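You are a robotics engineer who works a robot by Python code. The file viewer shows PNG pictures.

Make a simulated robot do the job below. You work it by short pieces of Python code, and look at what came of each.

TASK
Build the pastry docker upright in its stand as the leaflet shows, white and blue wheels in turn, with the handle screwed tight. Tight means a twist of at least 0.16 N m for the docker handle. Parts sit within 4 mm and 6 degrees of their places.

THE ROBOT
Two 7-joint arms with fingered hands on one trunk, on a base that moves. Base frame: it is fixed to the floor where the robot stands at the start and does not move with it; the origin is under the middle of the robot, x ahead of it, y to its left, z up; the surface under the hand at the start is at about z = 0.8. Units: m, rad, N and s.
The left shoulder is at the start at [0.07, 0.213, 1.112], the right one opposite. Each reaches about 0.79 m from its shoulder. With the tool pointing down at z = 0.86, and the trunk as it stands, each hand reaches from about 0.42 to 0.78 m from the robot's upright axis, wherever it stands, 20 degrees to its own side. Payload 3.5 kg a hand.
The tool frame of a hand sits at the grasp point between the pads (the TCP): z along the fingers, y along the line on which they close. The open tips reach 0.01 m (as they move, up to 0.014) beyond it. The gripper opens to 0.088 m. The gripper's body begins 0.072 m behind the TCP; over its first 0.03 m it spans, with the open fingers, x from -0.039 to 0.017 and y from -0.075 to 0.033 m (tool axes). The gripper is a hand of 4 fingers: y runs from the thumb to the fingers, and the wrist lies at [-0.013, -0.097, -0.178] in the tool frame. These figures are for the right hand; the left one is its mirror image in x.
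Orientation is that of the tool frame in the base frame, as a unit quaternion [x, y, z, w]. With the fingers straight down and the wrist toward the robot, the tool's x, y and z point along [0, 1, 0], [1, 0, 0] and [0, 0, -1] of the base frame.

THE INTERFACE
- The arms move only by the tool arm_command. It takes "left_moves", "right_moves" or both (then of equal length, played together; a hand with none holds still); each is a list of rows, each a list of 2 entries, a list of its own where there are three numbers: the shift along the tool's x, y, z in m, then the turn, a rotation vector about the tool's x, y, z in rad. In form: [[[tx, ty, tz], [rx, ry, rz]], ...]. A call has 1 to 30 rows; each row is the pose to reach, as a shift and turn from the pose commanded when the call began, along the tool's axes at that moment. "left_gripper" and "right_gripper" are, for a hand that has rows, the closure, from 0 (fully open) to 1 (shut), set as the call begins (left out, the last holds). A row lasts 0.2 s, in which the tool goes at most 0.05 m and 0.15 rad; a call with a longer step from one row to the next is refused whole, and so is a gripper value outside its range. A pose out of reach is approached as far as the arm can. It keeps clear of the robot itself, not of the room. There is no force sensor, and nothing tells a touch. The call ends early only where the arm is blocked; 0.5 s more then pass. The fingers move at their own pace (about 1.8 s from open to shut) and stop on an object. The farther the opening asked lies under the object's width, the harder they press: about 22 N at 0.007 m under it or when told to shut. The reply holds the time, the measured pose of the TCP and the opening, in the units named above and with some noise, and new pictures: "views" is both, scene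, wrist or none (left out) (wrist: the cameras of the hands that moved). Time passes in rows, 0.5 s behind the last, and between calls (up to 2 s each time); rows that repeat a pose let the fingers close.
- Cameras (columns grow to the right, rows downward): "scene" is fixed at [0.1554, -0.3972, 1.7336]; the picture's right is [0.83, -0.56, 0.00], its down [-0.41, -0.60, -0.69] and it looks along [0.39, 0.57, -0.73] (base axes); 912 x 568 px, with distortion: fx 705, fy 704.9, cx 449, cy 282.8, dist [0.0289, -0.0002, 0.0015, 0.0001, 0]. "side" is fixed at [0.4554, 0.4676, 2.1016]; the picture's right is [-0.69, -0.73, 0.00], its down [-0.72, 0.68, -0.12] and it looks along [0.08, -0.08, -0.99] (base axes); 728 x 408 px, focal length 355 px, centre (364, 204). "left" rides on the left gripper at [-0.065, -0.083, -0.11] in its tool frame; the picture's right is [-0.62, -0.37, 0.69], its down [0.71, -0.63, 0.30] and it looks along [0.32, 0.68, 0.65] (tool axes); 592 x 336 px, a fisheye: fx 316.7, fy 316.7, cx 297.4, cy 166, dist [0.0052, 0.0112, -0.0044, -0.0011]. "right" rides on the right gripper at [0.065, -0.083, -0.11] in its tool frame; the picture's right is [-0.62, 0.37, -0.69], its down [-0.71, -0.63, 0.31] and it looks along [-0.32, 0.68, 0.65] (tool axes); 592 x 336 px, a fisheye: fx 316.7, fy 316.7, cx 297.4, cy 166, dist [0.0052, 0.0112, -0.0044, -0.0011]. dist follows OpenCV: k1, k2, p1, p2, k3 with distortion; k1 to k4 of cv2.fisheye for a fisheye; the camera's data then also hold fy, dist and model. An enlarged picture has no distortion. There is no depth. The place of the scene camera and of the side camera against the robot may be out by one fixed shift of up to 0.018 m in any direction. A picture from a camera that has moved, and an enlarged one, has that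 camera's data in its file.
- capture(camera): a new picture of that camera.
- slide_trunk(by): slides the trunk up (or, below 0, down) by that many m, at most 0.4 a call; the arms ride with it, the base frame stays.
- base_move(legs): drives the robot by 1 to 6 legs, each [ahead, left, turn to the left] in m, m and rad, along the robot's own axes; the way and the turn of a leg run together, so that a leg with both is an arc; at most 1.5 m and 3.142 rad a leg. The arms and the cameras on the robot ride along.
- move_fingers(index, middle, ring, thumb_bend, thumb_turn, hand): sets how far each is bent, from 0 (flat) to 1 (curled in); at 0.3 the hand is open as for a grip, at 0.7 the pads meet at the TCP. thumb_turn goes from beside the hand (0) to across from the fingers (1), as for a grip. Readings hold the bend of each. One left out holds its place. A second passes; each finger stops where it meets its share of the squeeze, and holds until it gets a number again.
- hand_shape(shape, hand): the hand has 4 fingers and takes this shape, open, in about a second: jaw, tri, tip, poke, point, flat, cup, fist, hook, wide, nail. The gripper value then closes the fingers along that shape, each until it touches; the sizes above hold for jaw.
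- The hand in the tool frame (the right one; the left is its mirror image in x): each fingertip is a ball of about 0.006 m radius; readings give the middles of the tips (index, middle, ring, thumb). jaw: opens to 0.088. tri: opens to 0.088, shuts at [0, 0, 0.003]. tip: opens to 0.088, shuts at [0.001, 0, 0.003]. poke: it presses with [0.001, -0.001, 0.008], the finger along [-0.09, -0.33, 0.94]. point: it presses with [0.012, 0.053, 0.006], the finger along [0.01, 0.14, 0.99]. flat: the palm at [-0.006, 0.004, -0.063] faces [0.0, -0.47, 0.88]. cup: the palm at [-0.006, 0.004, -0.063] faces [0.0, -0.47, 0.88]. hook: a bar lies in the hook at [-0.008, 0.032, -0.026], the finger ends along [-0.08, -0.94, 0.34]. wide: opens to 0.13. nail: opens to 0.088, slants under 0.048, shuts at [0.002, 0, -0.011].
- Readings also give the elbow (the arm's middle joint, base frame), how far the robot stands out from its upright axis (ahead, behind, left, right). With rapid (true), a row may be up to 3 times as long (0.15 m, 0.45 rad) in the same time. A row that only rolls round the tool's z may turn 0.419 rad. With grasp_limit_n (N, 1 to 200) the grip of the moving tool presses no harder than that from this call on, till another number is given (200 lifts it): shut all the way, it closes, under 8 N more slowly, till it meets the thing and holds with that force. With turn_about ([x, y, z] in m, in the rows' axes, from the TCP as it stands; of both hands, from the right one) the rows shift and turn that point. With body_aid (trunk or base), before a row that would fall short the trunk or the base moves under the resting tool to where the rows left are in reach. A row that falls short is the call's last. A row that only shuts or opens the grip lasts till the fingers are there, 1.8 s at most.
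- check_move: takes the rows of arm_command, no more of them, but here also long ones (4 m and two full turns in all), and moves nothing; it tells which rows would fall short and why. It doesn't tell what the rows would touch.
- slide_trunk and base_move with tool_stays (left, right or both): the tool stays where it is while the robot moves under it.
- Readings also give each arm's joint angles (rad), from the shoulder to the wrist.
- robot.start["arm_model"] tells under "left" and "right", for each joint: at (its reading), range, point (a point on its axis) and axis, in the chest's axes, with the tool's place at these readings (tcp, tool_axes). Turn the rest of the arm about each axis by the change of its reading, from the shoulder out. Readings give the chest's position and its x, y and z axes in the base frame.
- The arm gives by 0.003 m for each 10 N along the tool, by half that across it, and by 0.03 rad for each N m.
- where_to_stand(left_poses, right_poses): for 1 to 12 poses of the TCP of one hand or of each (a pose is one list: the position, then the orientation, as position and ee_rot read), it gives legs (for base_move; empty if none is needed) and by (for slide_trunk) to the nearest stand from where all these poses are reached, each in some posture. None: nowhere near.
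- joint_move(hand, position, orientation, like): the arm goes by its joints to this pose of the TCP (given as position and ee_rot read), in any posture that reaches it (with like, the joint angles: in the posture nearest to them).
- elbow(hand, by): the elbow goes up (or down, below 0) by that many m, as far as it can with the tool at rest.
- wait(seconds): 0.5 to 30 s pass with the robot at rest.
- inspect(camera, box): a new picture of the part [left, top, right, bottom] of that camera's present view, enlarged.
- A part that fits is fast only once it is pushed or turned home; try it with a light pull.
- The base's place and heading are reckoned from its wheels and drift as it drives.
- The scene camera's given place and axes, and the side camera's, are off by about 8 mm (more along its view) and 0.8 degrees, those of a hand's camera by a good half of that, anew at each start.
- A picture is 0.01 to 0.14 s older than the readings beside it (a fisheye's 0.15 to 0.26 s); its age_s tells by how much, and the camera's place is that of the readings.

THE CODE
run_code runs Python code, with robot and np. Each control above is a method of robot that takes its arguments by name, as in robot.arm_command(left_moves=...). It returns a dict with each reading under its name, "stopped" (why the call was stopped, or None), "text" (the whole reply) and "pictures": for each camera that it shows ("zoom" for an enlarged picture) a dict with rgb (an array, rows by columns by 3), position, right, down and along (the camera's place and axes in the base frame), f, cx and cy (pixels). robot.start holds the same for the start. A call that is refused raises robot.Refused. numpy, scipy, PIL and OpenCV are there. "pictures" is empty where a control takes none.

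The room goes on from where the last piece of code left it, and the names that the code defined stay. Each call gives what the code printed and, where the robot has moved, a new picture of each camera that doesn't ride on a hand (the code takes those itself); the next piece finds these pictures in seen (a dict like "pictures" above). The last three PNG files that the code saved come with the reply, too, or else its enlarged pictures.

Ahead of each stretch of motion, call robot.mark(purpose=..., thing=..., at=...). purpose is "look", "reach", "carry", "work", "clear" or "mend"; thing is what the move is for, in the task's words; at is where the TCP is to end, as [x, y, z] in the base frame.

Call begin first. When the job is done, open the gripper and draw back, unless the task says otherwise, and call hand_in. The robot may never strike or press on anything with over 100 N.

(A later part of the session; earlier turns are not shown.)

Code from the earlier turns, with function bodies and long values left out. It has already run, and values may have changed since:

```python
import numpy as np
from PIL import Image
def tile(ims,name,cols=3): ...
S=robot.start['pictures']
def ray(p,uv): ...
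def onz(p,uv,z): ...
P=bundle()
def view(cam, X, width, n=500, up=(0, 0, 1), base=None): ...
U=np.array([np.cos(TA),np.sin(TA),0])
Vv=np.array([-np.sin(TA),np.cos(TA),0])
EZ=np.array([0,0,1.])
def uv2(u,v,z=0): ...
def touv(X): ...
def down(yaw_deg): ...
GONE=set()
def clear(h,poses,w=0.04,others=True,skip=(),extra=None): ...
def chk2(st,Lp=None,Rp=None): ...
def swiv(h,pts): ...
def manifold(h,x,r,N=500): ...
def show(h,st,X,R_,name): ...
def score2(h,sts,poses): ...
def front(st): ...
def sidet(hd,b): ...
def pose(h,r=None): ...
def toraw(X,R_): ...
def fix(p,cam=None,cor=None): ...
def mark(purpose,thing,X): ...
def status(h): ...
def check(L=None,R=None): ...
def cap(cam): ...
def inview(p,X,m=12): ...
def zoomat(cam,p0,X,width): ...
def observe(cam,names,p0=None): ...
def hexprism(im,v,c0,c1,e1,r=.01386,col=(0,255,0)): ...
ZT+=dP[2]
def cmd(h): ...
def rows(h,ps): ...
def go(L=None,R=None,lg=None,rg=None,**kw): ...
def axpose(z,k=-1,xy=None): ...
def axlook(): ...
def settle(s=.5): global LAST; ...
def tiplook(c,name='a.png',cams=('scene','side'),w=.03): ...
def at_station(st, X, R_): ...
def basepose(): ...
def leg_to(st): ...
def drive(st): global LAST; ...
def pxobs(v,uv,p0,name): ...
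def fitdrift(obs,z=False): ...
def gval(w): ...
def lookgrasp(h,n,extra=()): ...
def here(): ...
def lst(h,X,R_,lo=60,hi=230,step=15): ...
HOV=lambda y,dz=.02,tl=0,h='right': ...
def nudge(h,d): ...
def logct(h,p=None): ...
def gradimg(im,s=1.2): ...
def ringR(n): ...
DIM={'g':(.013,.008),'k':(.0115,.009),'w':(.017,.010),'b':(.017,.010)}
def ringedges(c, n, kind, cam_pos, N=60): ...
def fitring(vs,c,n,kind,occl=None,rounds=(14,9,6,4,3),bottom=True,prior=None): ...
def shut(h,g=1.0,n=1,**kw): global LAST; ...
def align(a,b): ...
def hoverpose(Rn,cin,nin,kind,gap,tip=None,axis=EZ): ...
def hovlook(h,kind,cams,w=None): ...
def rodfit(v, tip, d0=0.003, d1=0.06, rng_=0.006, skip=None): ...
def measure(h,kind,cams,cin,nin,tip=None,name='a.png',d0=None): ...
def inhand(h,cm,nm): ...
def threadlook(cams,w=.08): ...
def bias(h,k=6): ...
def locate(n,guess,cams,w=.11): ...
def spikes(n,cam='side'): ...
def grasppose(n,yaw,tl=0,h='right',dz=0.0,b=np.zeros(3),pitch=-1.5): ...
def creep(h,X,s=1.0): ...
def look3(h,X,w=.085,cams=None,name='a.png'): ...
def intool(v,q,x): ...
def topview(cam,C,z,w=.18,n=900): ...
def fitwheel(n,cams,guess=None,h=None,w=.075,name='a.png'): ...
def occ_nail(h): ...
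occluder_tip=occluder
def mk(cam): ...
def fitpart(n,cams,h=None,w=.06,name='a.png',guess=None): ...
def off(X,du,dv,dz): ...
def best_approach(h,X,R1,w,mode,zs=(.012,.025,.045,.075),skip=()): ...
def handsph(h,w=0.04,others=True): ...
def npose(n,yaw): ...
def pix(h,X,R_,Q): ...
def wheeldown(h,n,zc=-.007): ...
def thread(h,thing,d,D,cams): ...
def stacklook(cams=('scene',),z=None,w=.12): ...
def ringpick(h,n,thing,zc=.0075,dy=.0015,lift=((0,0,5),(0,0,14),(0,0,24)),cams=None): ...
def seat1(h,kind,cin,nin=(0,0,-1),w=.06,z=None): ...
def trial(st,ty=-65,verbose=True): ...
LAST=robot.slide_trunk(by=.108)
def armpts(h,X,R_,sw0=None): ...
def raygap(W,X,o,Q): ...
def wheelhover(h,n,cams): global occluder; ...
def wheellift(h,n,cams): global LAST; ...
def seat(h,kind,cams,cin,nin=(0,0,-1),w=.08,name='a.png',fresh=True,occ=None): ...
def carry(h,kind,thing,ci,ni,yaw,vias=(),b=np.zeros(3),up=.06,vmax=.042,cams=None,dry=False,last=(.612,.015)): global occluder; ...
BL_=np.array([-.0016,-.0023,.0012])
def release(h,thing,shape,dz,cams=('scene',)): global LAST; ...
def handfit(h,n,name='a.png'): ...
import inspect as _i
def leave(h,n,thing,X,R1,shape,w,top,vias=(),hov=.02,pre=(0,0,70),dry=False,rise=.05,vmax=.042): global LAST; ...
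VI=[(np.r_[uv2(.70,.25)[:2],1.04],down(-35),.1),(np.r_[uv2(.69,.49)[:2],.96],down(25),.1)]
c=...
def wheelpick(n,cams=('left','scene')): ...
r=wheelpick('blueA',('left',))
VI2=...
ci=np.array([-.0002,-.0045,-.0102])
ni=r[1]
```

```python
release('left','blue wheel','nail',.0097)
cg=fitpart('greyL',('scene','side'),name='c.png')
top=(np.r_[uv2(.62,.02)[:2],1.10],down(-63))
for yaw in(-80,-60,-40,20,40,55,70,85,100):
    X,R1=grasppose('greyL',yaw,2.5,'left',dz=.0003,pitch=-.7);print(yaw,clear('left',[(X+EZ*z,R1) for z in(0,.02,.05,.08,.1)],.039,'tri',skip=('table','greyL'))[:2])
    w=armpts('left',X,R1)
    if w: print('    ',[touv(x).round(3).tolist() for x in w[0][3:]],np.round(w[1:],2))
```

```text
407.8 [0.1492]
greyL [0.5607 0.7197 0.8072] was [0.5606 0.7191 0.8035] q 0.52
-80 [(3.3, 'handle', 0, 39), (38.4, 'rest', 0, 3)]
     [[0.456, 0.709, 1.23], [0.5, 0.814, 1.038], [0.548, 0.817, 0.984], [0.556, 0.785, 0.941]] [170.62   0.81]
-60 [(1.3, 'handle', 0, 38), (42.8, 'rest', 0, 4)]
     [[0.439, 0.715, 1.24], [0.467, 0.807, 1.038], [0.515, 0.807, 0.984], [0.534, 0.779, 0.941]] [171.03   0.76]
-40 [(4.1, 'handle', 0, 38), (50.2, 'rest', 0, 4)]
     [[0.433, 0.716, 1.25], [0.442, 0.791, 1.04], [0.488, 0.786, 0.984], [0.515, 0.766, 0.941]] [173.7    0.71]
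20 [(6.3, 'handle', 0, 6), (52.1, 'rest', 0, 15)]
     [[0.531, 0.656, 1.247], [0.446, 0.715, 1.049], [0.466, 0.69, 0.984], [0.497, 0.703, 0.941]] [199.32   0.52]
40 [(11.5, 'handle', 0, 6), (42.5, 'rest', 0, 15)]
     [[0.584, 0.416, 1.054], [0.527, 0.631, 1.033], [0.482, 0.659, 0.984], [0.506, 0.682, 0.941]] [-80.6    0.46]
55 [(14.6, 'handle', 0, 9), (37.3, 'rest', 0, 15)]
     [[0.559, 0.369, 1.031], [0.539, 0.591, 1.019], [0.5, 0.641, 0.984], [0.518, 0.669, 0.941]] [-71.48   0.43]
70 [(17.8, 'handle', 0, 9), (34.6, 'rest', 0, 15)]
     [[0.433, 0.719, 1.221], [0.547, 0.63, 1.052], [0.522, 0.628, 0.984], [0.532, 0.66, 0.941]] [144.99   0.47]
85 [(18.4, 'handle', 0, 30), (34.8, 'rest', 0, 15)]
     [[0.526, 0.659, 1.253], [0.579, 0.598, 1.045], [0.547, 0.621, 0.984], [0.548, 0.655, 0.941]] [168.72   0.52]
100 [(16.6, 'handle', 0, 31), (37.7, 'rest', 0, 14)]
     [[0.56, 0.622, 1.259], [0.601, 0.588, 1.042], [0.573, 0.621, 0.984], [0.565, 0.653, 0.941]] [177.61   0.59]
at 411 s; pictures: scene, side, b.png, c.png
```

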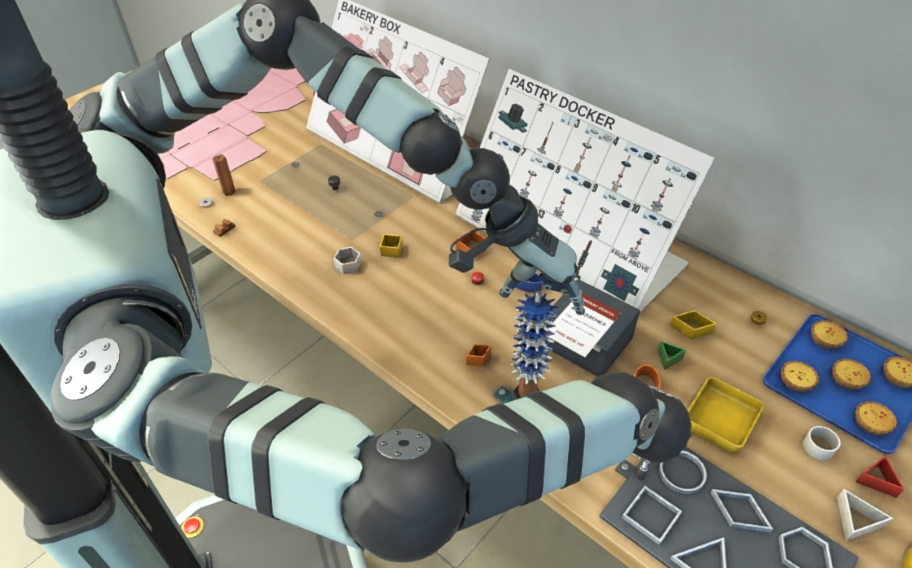

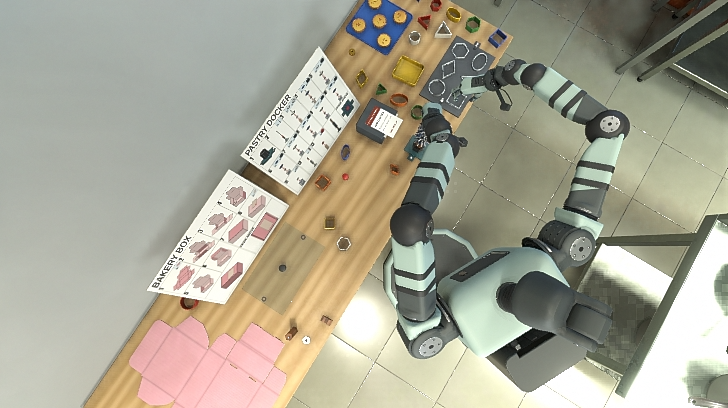

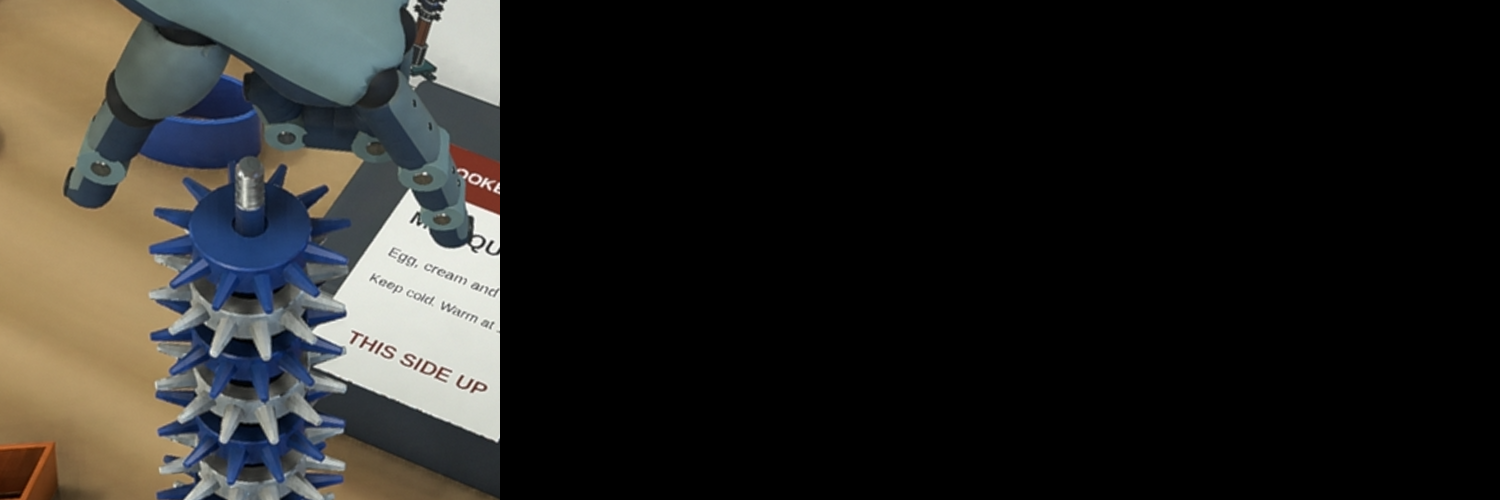

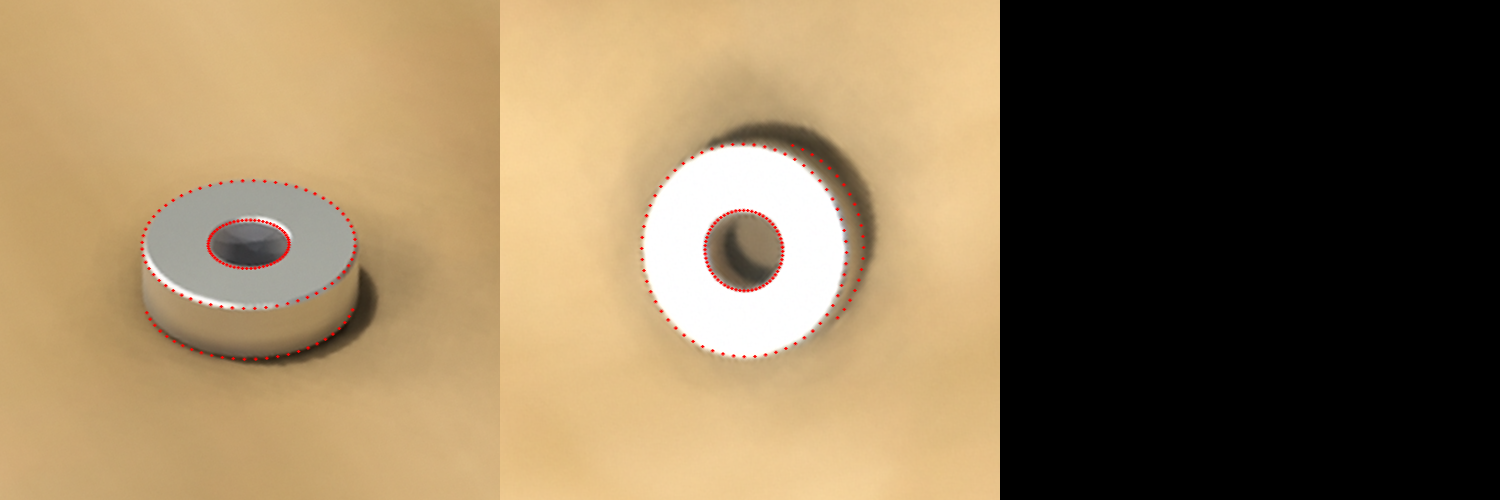

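```python
yaw=75;X,R1=grasppose('greyL',yaw,2.5,'left',dz=.0003,pitch=-.7)
VI=[(np.r_[uv2(.70,.25)[:2],1.04],down(-32),.1),(np.r_[uv2(.67,.50)[:2],.97],down(32),.1)]
a,b=leave('left','greyL','grey washer',X,R1,'tri',.039,top,vias=VI,pre=(-5,-45,60),dry=True,vmax=.047)
ck=check(L=a[2::3]+b+[(off(X,0,0,-3),R1)]);print(ck)
print([ (i,clear('left',[q],.043,'tri',skip=('table','greyL'))[0][:2]) for i,q in enumerate(b) if i>len(b)-9])
```

```text
6 24 OK
[(21.8, 'rod', 0, 27), (34.4, 'stack', 0, 10)] [(67.1, 'stack', 0, 0), (75.4, 'rod', 0, 0)] [(18.1, 'handle', 22, 9), (18.5, 'table', 23, 10), (34.7, 'rest', 21, 10)] open [(78.7, 'stack', 0, 0), (91.2, 'rod', 0, 2)]
OK
[(16, (97.1, 'handle')), (17, (61.4, 'handle')), (18, (36.5, 'handle')), (19, (22.7, 'handle')), (20, (20.1, 'handle')), (21, (19.2, 'handle')), (22, (18.1, 'handle')), (23, (19.0, 'handle'))]
at 414 s; pictures: scene, side
```

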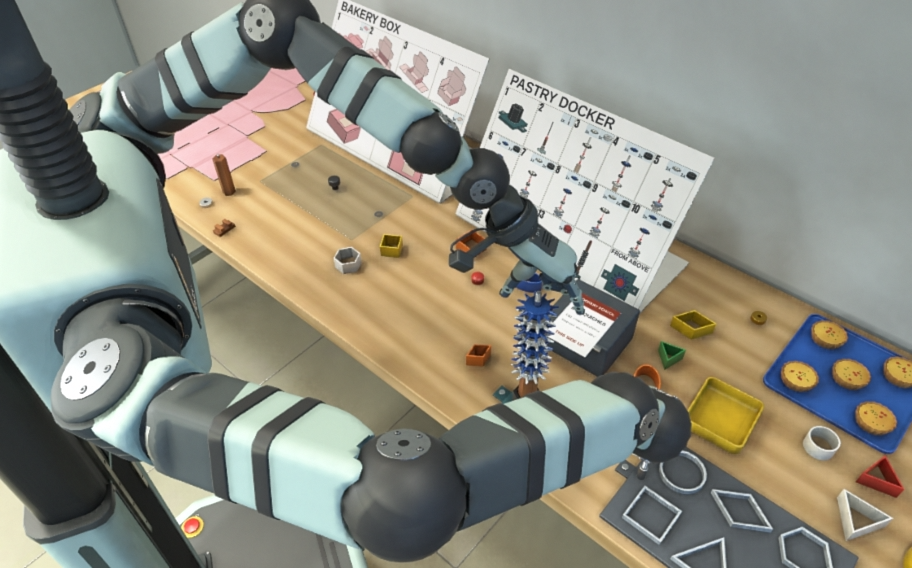

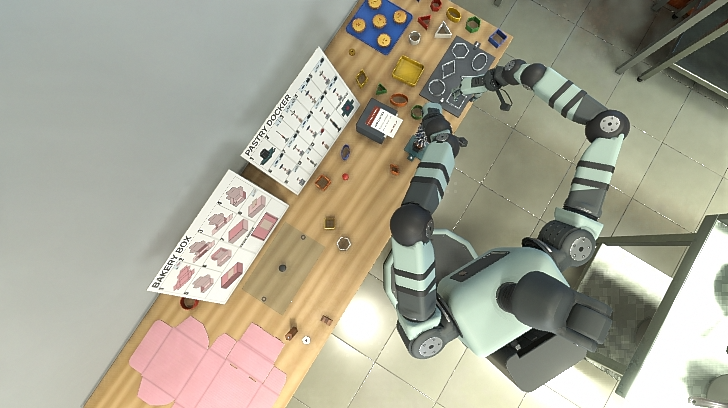

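```python
c=leave('left','greyL','grey washer',off(X,1,2,0),R1,'tri',.039,top,vias=VI,pre=(-14,-42,60),vmax=.047)
```

```text
6 24 OK
[(21.8, 'rod', 0, 27), (34.4, 'stack', 0, 10)] [(67.1, 'stack', 0, 0), (75.4, 'rod', 0, 0)] [(18.5, 'table', 23, 10), (18.8, 'handle', 22, 9), (36.9, 'rest', 21, 10)] open [(78.7, 'stack', 0, 0), (91.2, 'rod', 0, 2)]
t 426.0 n 24 err mm [-2.1 -1.5 -0.2] deg [-0.24 -0.09 -0.14]
left uvz [0.5592 0.7201 0.827 ] w 0.0396 swiv 176 q [ 2.58  1.12 -0.73  2.1   0.68  0.64  0.75] margin 0.39
P in tool [-2.7 -1.2 23.5] by hand camera [-1.3 -7.1 19.7] q 0.82 yaw 74.8 [[-0.007, 0.0256, 0.0027], [0.0072, 0.0257, 0.0033], [-0.0003, -0.0263, 0.0019]]
at 427 s; pictures: scene, side, a.png
```

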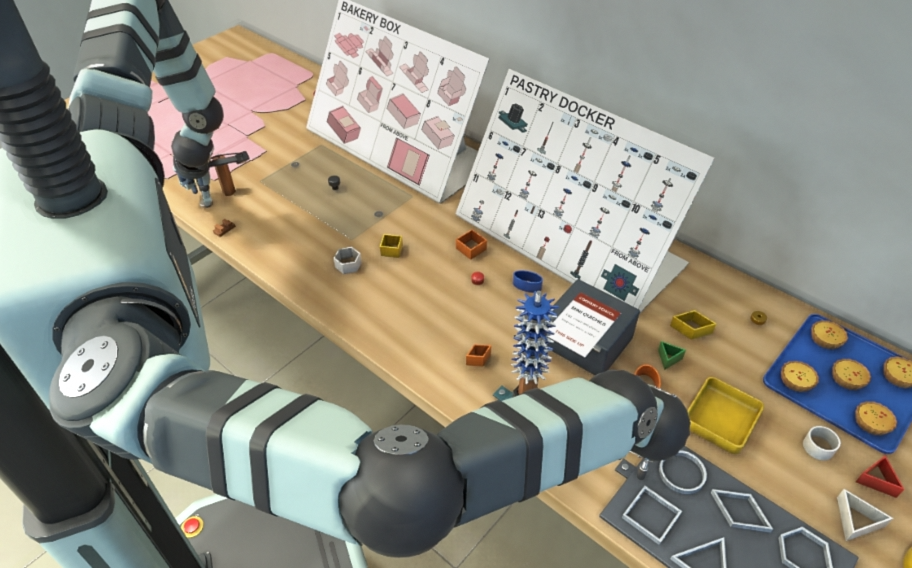

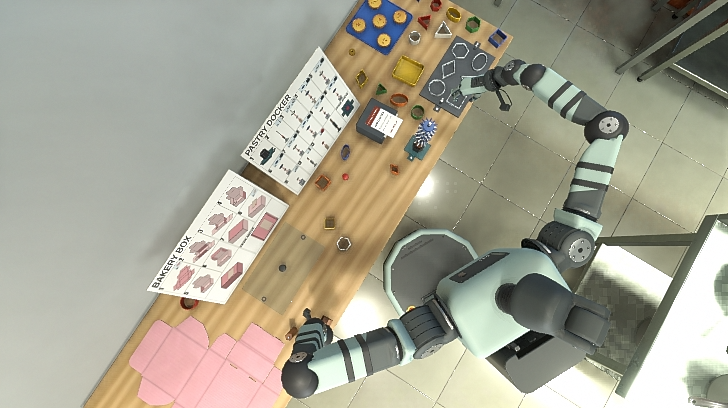

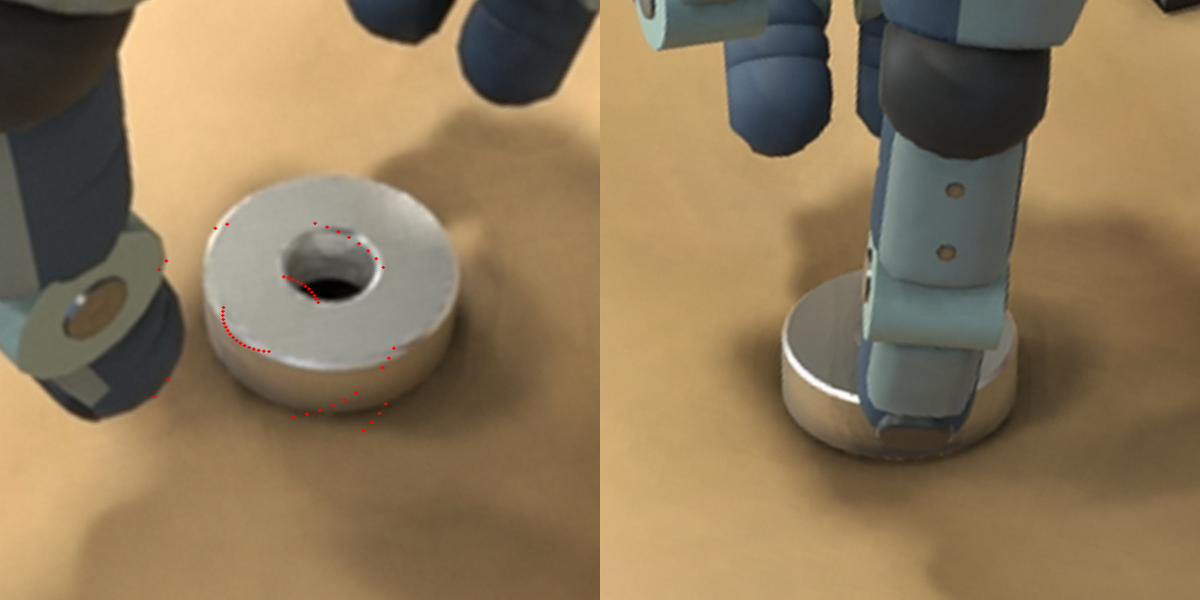

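```python
h='left';n='greyL'
p2,R2=pose(h);Xg=np.r_[P[n][:2],ZT+DIM['g'][1]];v=view(h,Xg,.06,600)
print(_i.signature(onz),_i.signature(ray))
d=ray(v,(332,266));d=np.array(d).reshape(-1)[-3:] if not isinstance(d,tuple) else d[-1]
t=(Xg[2]-v['position'][2])/d[2];X0=v['position']+t*d
cc,_,im,q=fitring([v],X0,EZ,'g',occluder_tip(h),rounds=(10,8,5,3),bottom=True,prior=lambda a,b:np.r_[(b-EZ)/.002,(a[2]-Xg[2])/.00003])
tt=R2.T@(cc-p2)+np.array([0,-.003,0]);print((R2.T@(X0-p2)*1e3).round(1),(tt*1e3).round(1),q,'P',(R2.T@(Xg-p2)*1e3).round(1))
Image.fromarray(im[0]).save('a.png')
c=np.r_[(p2+R2@tt)[:2],P[n][2]]
```

```text
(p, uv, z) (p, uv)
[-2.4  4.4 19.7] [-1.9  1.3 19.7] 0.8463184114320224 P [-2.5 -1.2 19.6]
at 427 s; pictures: a.png
```

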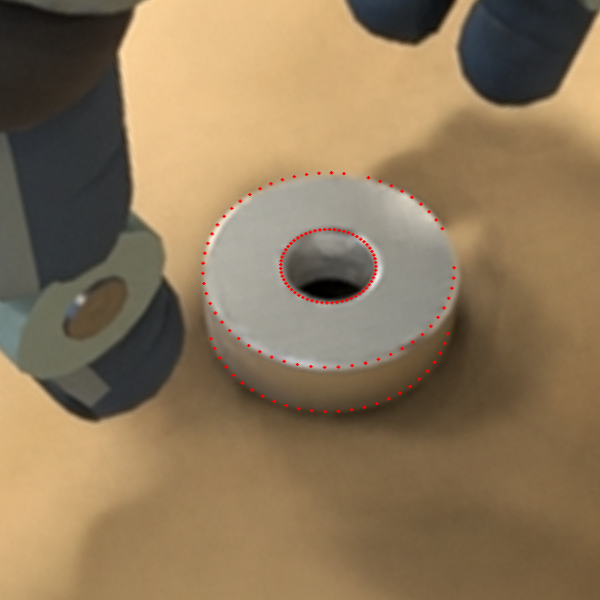

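```python
P['greyL']=c
r=ringpick('left','greyL','grey washer',dy=.0005,zc=.007,lift=((0,0,5),(-1,-1,14),(-3,-4,24)))
print(r)
S['scene']=cap('scene');tile([Image.fromarray(view(c_,P['handle']+EZ*.04,.2,600)['rgb']) for c_ in('scene','left')],'b.png',2)
```

```text
t 427.5 n 3 err mm [-1.9 -1.   3.6] deg [-0.13  0.02 -0.26]
left uvz [0.561  0.7221 0.81  ] w 0.0399 swiv 174 q [ 2.54  1.2  -0.68  2.04  0.7   0.65  0.72] margin 0.43
tip heights [7.9 7.9 8.6] part in tool [ 0.  -0.6  6.5]
t 428.6 w 0.0246 [[-0.0076, 0.021, 0.004], [0.001, -0.023, 0.0035]] None z 0.0117
[[-0.0076, 0.021, 0.004], [0.0073, 0.0115, 0.0029], [0.0207, -0.0067, -0.0478], [0.001, -0.023, 0.0035]] span 39.2
NOT LIFTED
None
at 429 s; pictures: scene, side, a.png, b.png
```

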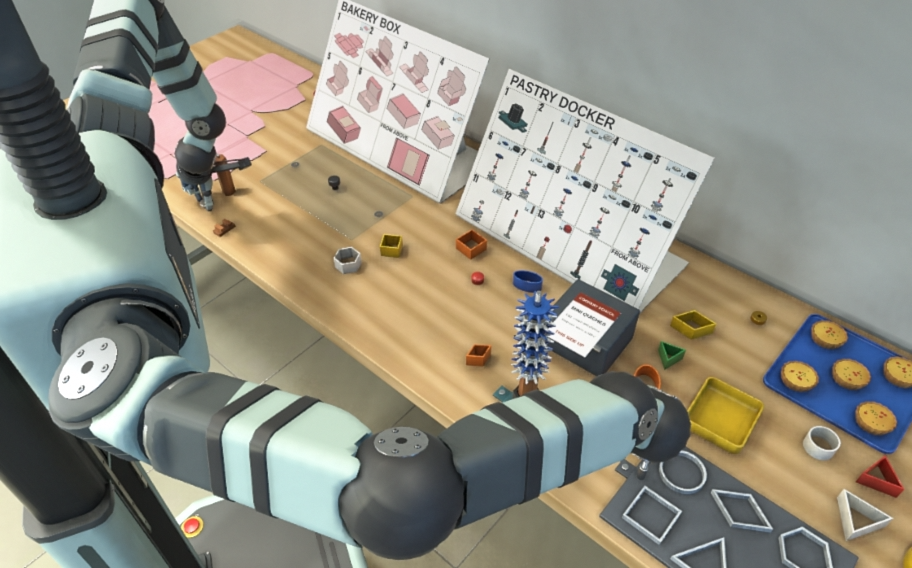

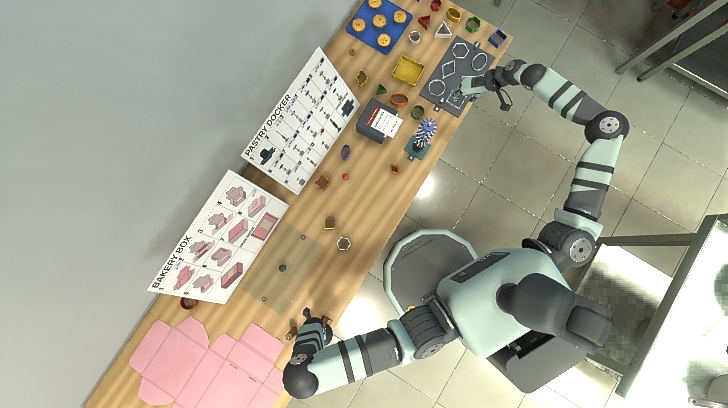

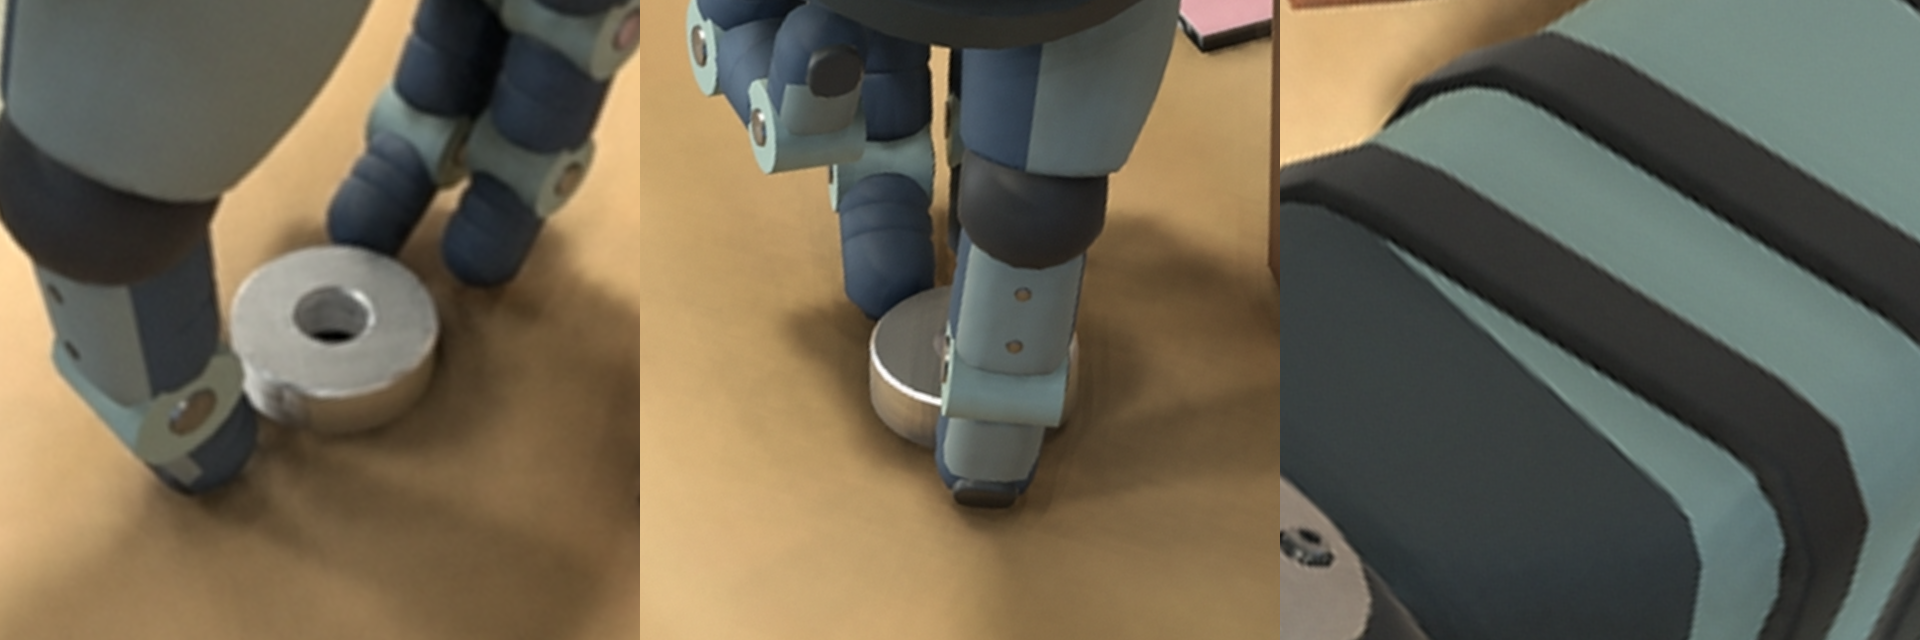

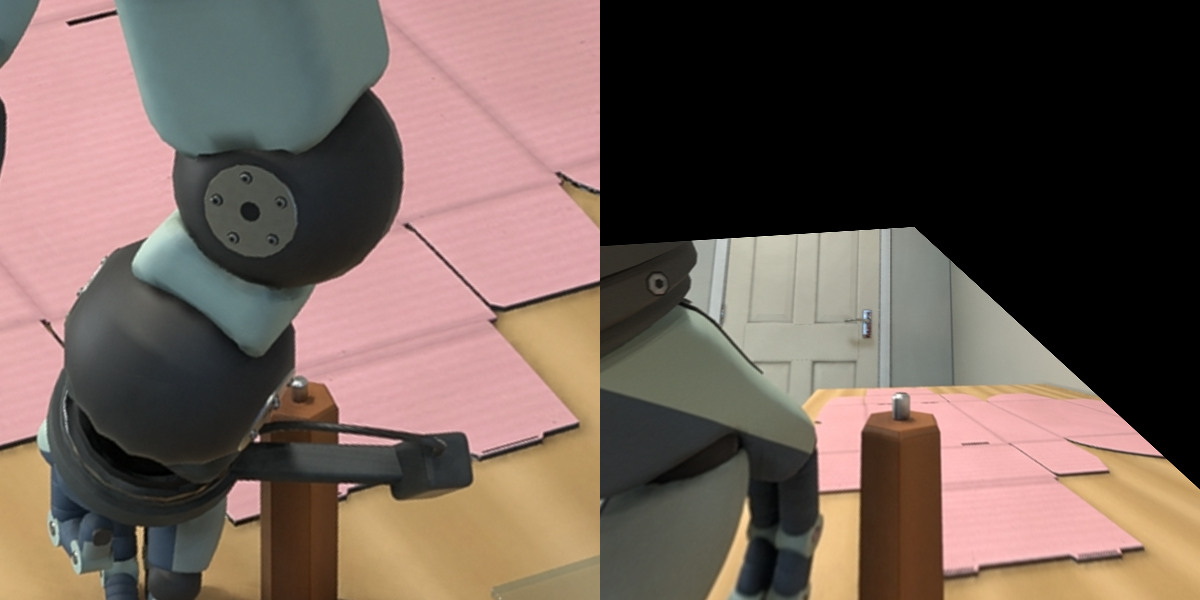

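```python
p,R_=cmd('left')
mark('reach','grey washer',p+EZ*.003)
go(L=[(p+EZ*.0015,R_),(p+EZ*.003,R_),(p+EZ*.003,R_)],lg=1.0,grasp_limit_n=5)
print(np.array(LAST['left_fingertips']).round(4).tolist())
_=look3('left',P['greyL']+EZ*.005,.08,cams=('left','scene'))
```

```text
t 429.7 n 3 err mm [-1.6 -1.7 -0.3] deg [-0.35  0.02 -0.02]
left uvz [0.5612 0.7213 0.8091] w 0.0166 swiv 174 q [ 2.54  1.19 -0.68  2.04  0.7   0.65  0.72] margin 0.43
[[-0.0061, 0.0131, 0.003], [0.0073, 0.0077, 0.0033], [0.021, -0.0061, -0.0512], [0.0013, -0.0184, 0.0022]]
at 430 s; pictures: scene, side, a.png
```

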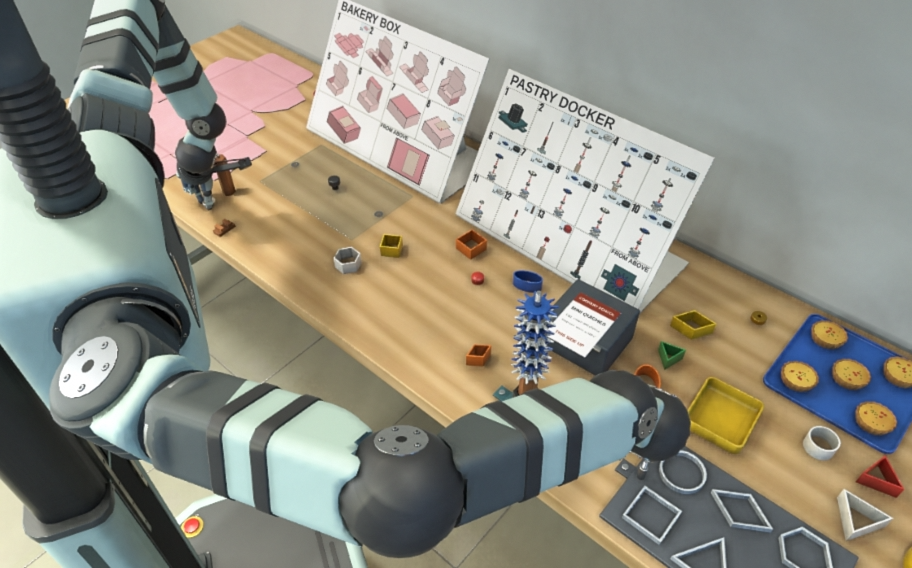

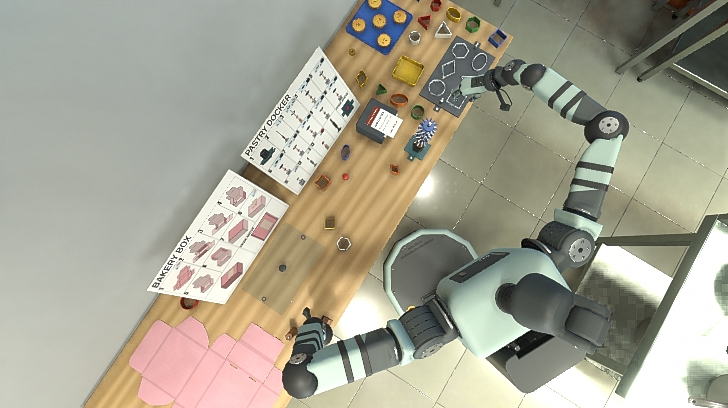

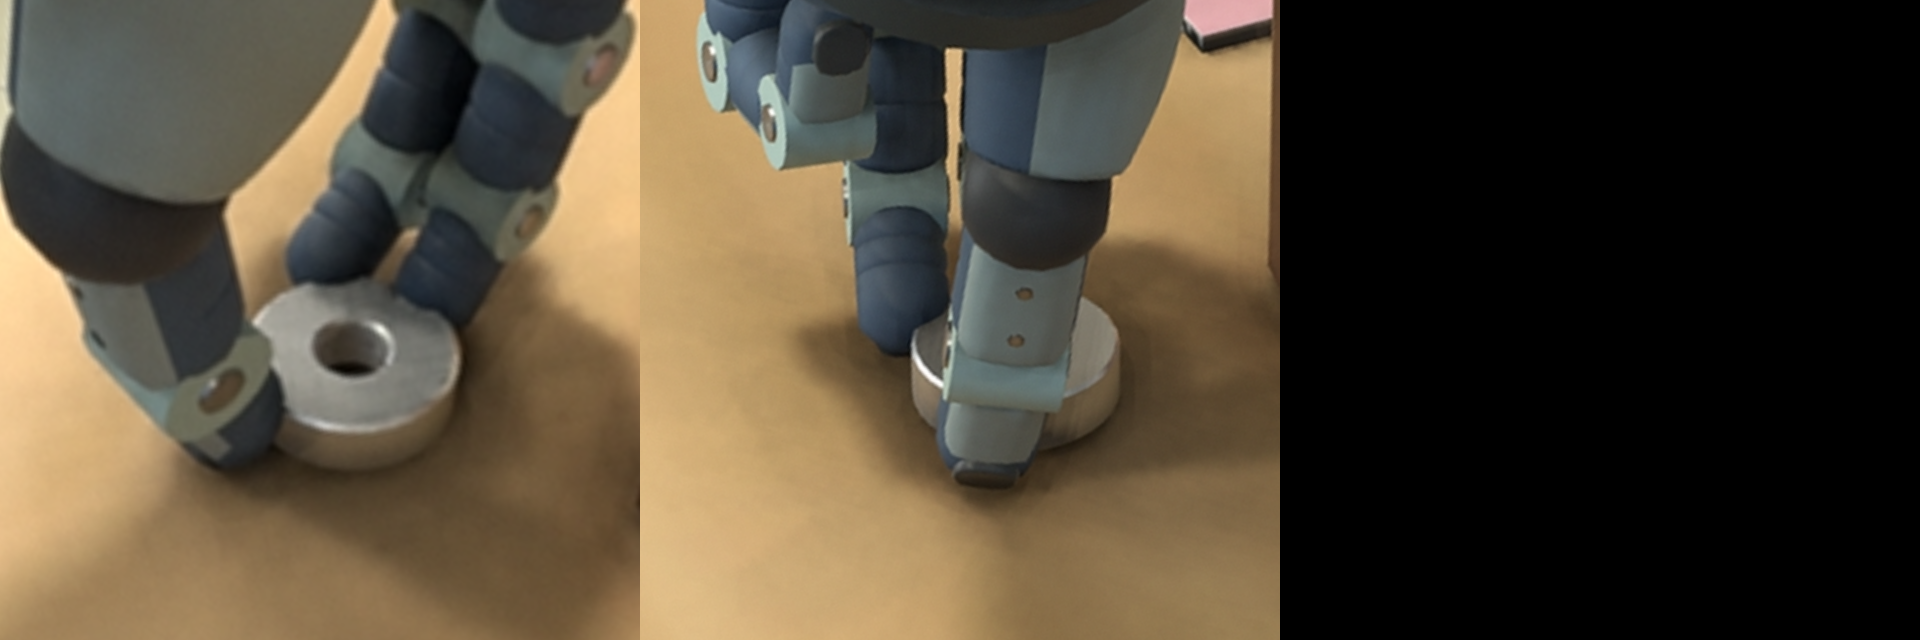

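```python
p2,R2=pose(h);Xg=np.r_[P[n][:2],ZT+DIM['g'][1]];v=view(h,P['greyL']+EZ*.005,.08,640)
X0=np.array(onz(v,(355,349),Xg[2])).reshape(3)
v=view(h,X0,.06,600)
cc,_,im,q=fitring([v],X0,EZ,'g',occluder_tip(h),rounds=(10,8,5,3),bottom=True,prior=lambda a,b:np.r_[(b-EZ)/.002,(a[2]-Xg[2])/.00003])
tt=R2.T@(cc-p2)+np.array([0,-.003,0]);print((R2.T@(X0-p2)*1e3).round(1),(tt*1e3).round(1),q)
Image.fromarray(im[0]).save('a.png')
print(clear('left',[(p2+R2@np.array([tt[0],tt[1],0]),R2)],.039,'tri',skip=('table','greyL')))
```

```text
[-5.3 -0.2  1.5] [-5.2 -3.1  1.5] 0.9510606873124515
[(13.9, 'handle', 0, 9), (34.1, 'rest', 0, 14), (96.5, 'pane', 0, 4), (153.5, 'knob', 0, 34)]
at 430 s; pictures: a.png
```

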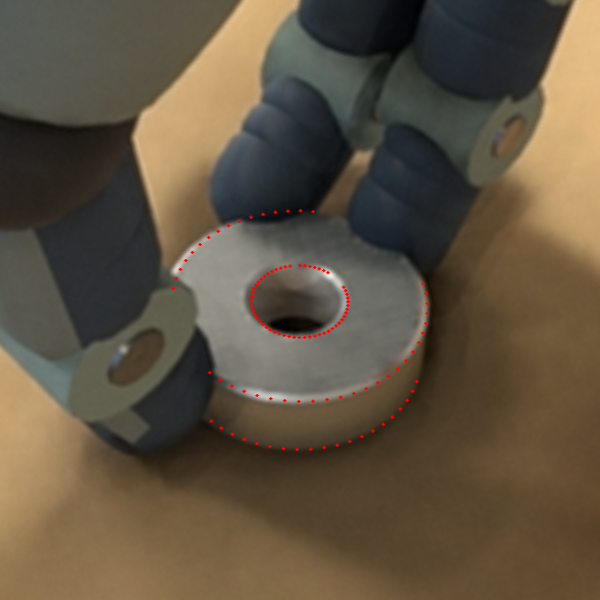

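```python
p,R_=cmd('left');dd=R2@np.array([tt[0],tt[1]+.002,0]);dd[2]=0
X1=np.r_[(p+dd)[:2],ZT+.0097]
mark('mend','grey washer',X1)
go(L=[(p,R_),(X1+EZ*.001,R_),(X1,R_)],lg=gval(.036),grasp_limit_n=20)
print(np.array(LAST['left_fingertips']).round(4).tolist())
P['greyL']=np.r_[(p2+R2@tt)[:2],P['greyL'][2]]
_=look3('left',P['greyL']+EZ*.005,.08,cams=('left','scene'),name='b.png')
p3,R3=pose('left');print((R3.T@(P['greyL']-p3)*1e3).round(1))
```

```text
t 431.8 n 3 err mm [-0.8 -0.9 -0.1] deg [-0.24  0.02 -0.03]
left uvz [0.5669 0.7195 0.809 ] w 0.0355 swiv 173 q [ 2.54  1.2  -0.65  2.03  0.73  0.64  0.73] margin 0.43
[[-0.007, 0.0229, 0.0026], [0.0082, 0.0233, 0.0027], [0.0214, -0.0056, -0.0461], [0.0, -0.022, 0.0023]]
[ 0.6 -2.9  5.5]
at 432 s; pictures: scene, side, b.png
```

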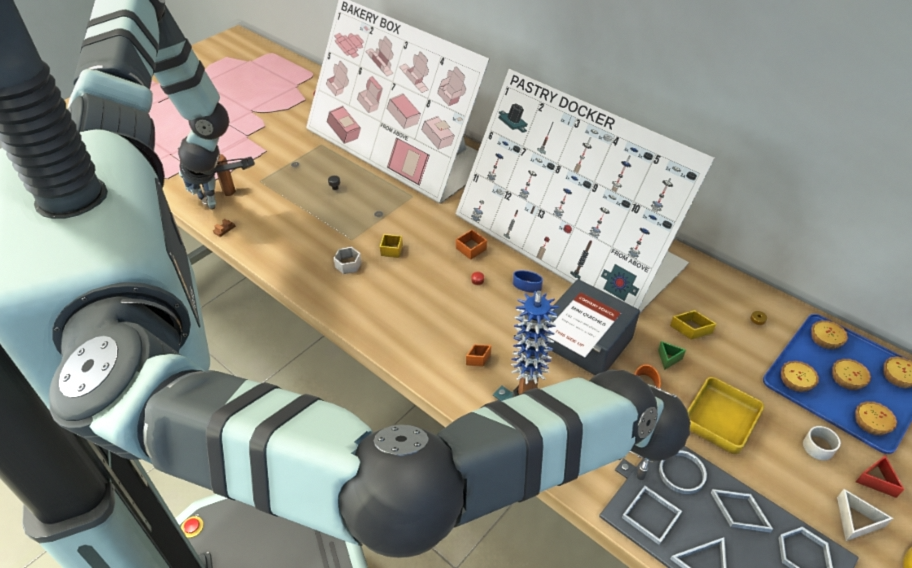

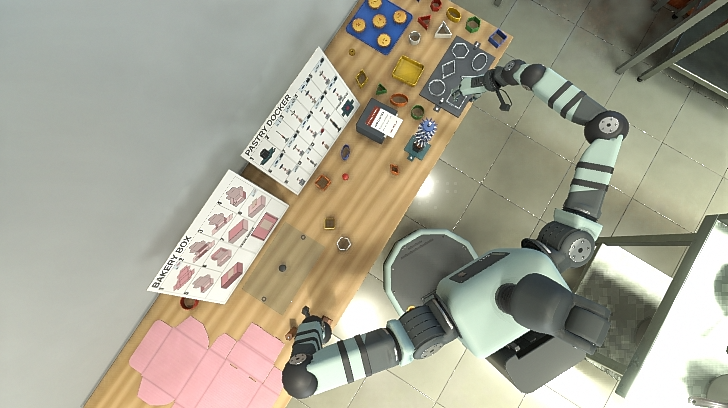

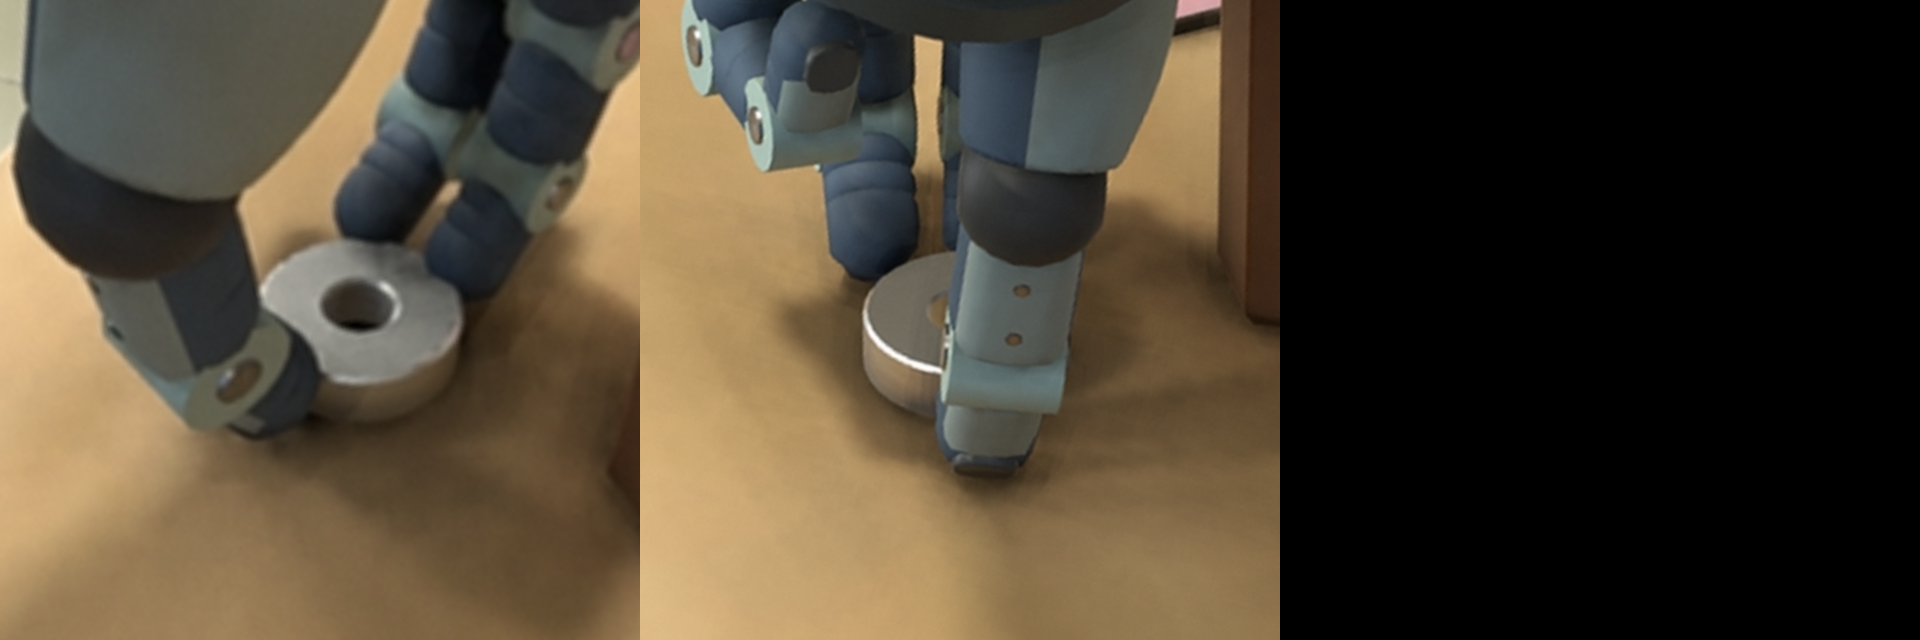

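```python
shut('left',1.0,3,grasp_limit_n=5)
tp=np.array(LAST['left_fingertips']);s=(tp[0,1]+tp[1,1])/2-tp[3,1];print(tp.round(4).tolist(),s)
r=None
if .029<s<.0375 and abs(tp[0,1]-tp[1,1])<.003:
    p,R_=cmd('left');lift=((0,0,5),(-2,-1,14),(-6,-5,24))
    mark('carry','grey washer',off(p,*lift[-1]))
    go(L=[(off(p,*l),R_) for l in lift]);GONE.add('greyL')
    tp=np.array(LAST['left_fingertips']);print(tp.round(4).tolist());n0=R_.T@EZ
    r=seat('left','g',('left',),(tp[0]+tp[1])/4+tp[3]/2+n0*.002+np.array([0,.002,0]),n0,w=.06)
_=look3('left',pose('left')[0],.08,cams=('left','scene'),name='b.png')
```

```text
t 433.1 w 0.0175 [[-0.0074, 0.0139, 0.0032], [0.0005, -0.0182, 0.0037]] None z 0.0101
[[-0.0074, 0.0139, 0.0032], [0.0074, 0.0117, 0.0039], [0.0211, -0.0062, -0.0486], [0.0005, -0.0182, 0.0037]] 0.031
t 434.1 n 3 err mm [-2.7 -1.3  1.1] deg [-0.13 -0.09 -0.14]
left uvz [0.559  0.7146 0.8342] w 0.0146 swiv 176 q [ 2.6   1.11 -0.73  2.12  0.71  0.64  0.77] margin 0.37
[[-0.0071, 0.0137, 0.0033], [0.0079, 0.0126, 0.0028], [0.0209, -0.0047, -0.0524], [0.0005, -0.0182, 0.0037]]
   left [-1.  -0.4  1.4] [ 0.025 -0.046 -0.999] q 0.51
tips [[-0.0071, 0.0137, 0.0033], [0.0079, 0.0126, 0.0028], [0.0005, -0.0182, 0.0037]] 0.0146 t 434.1
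at 434 s; pictures: scene, side, a.png, b.png
```

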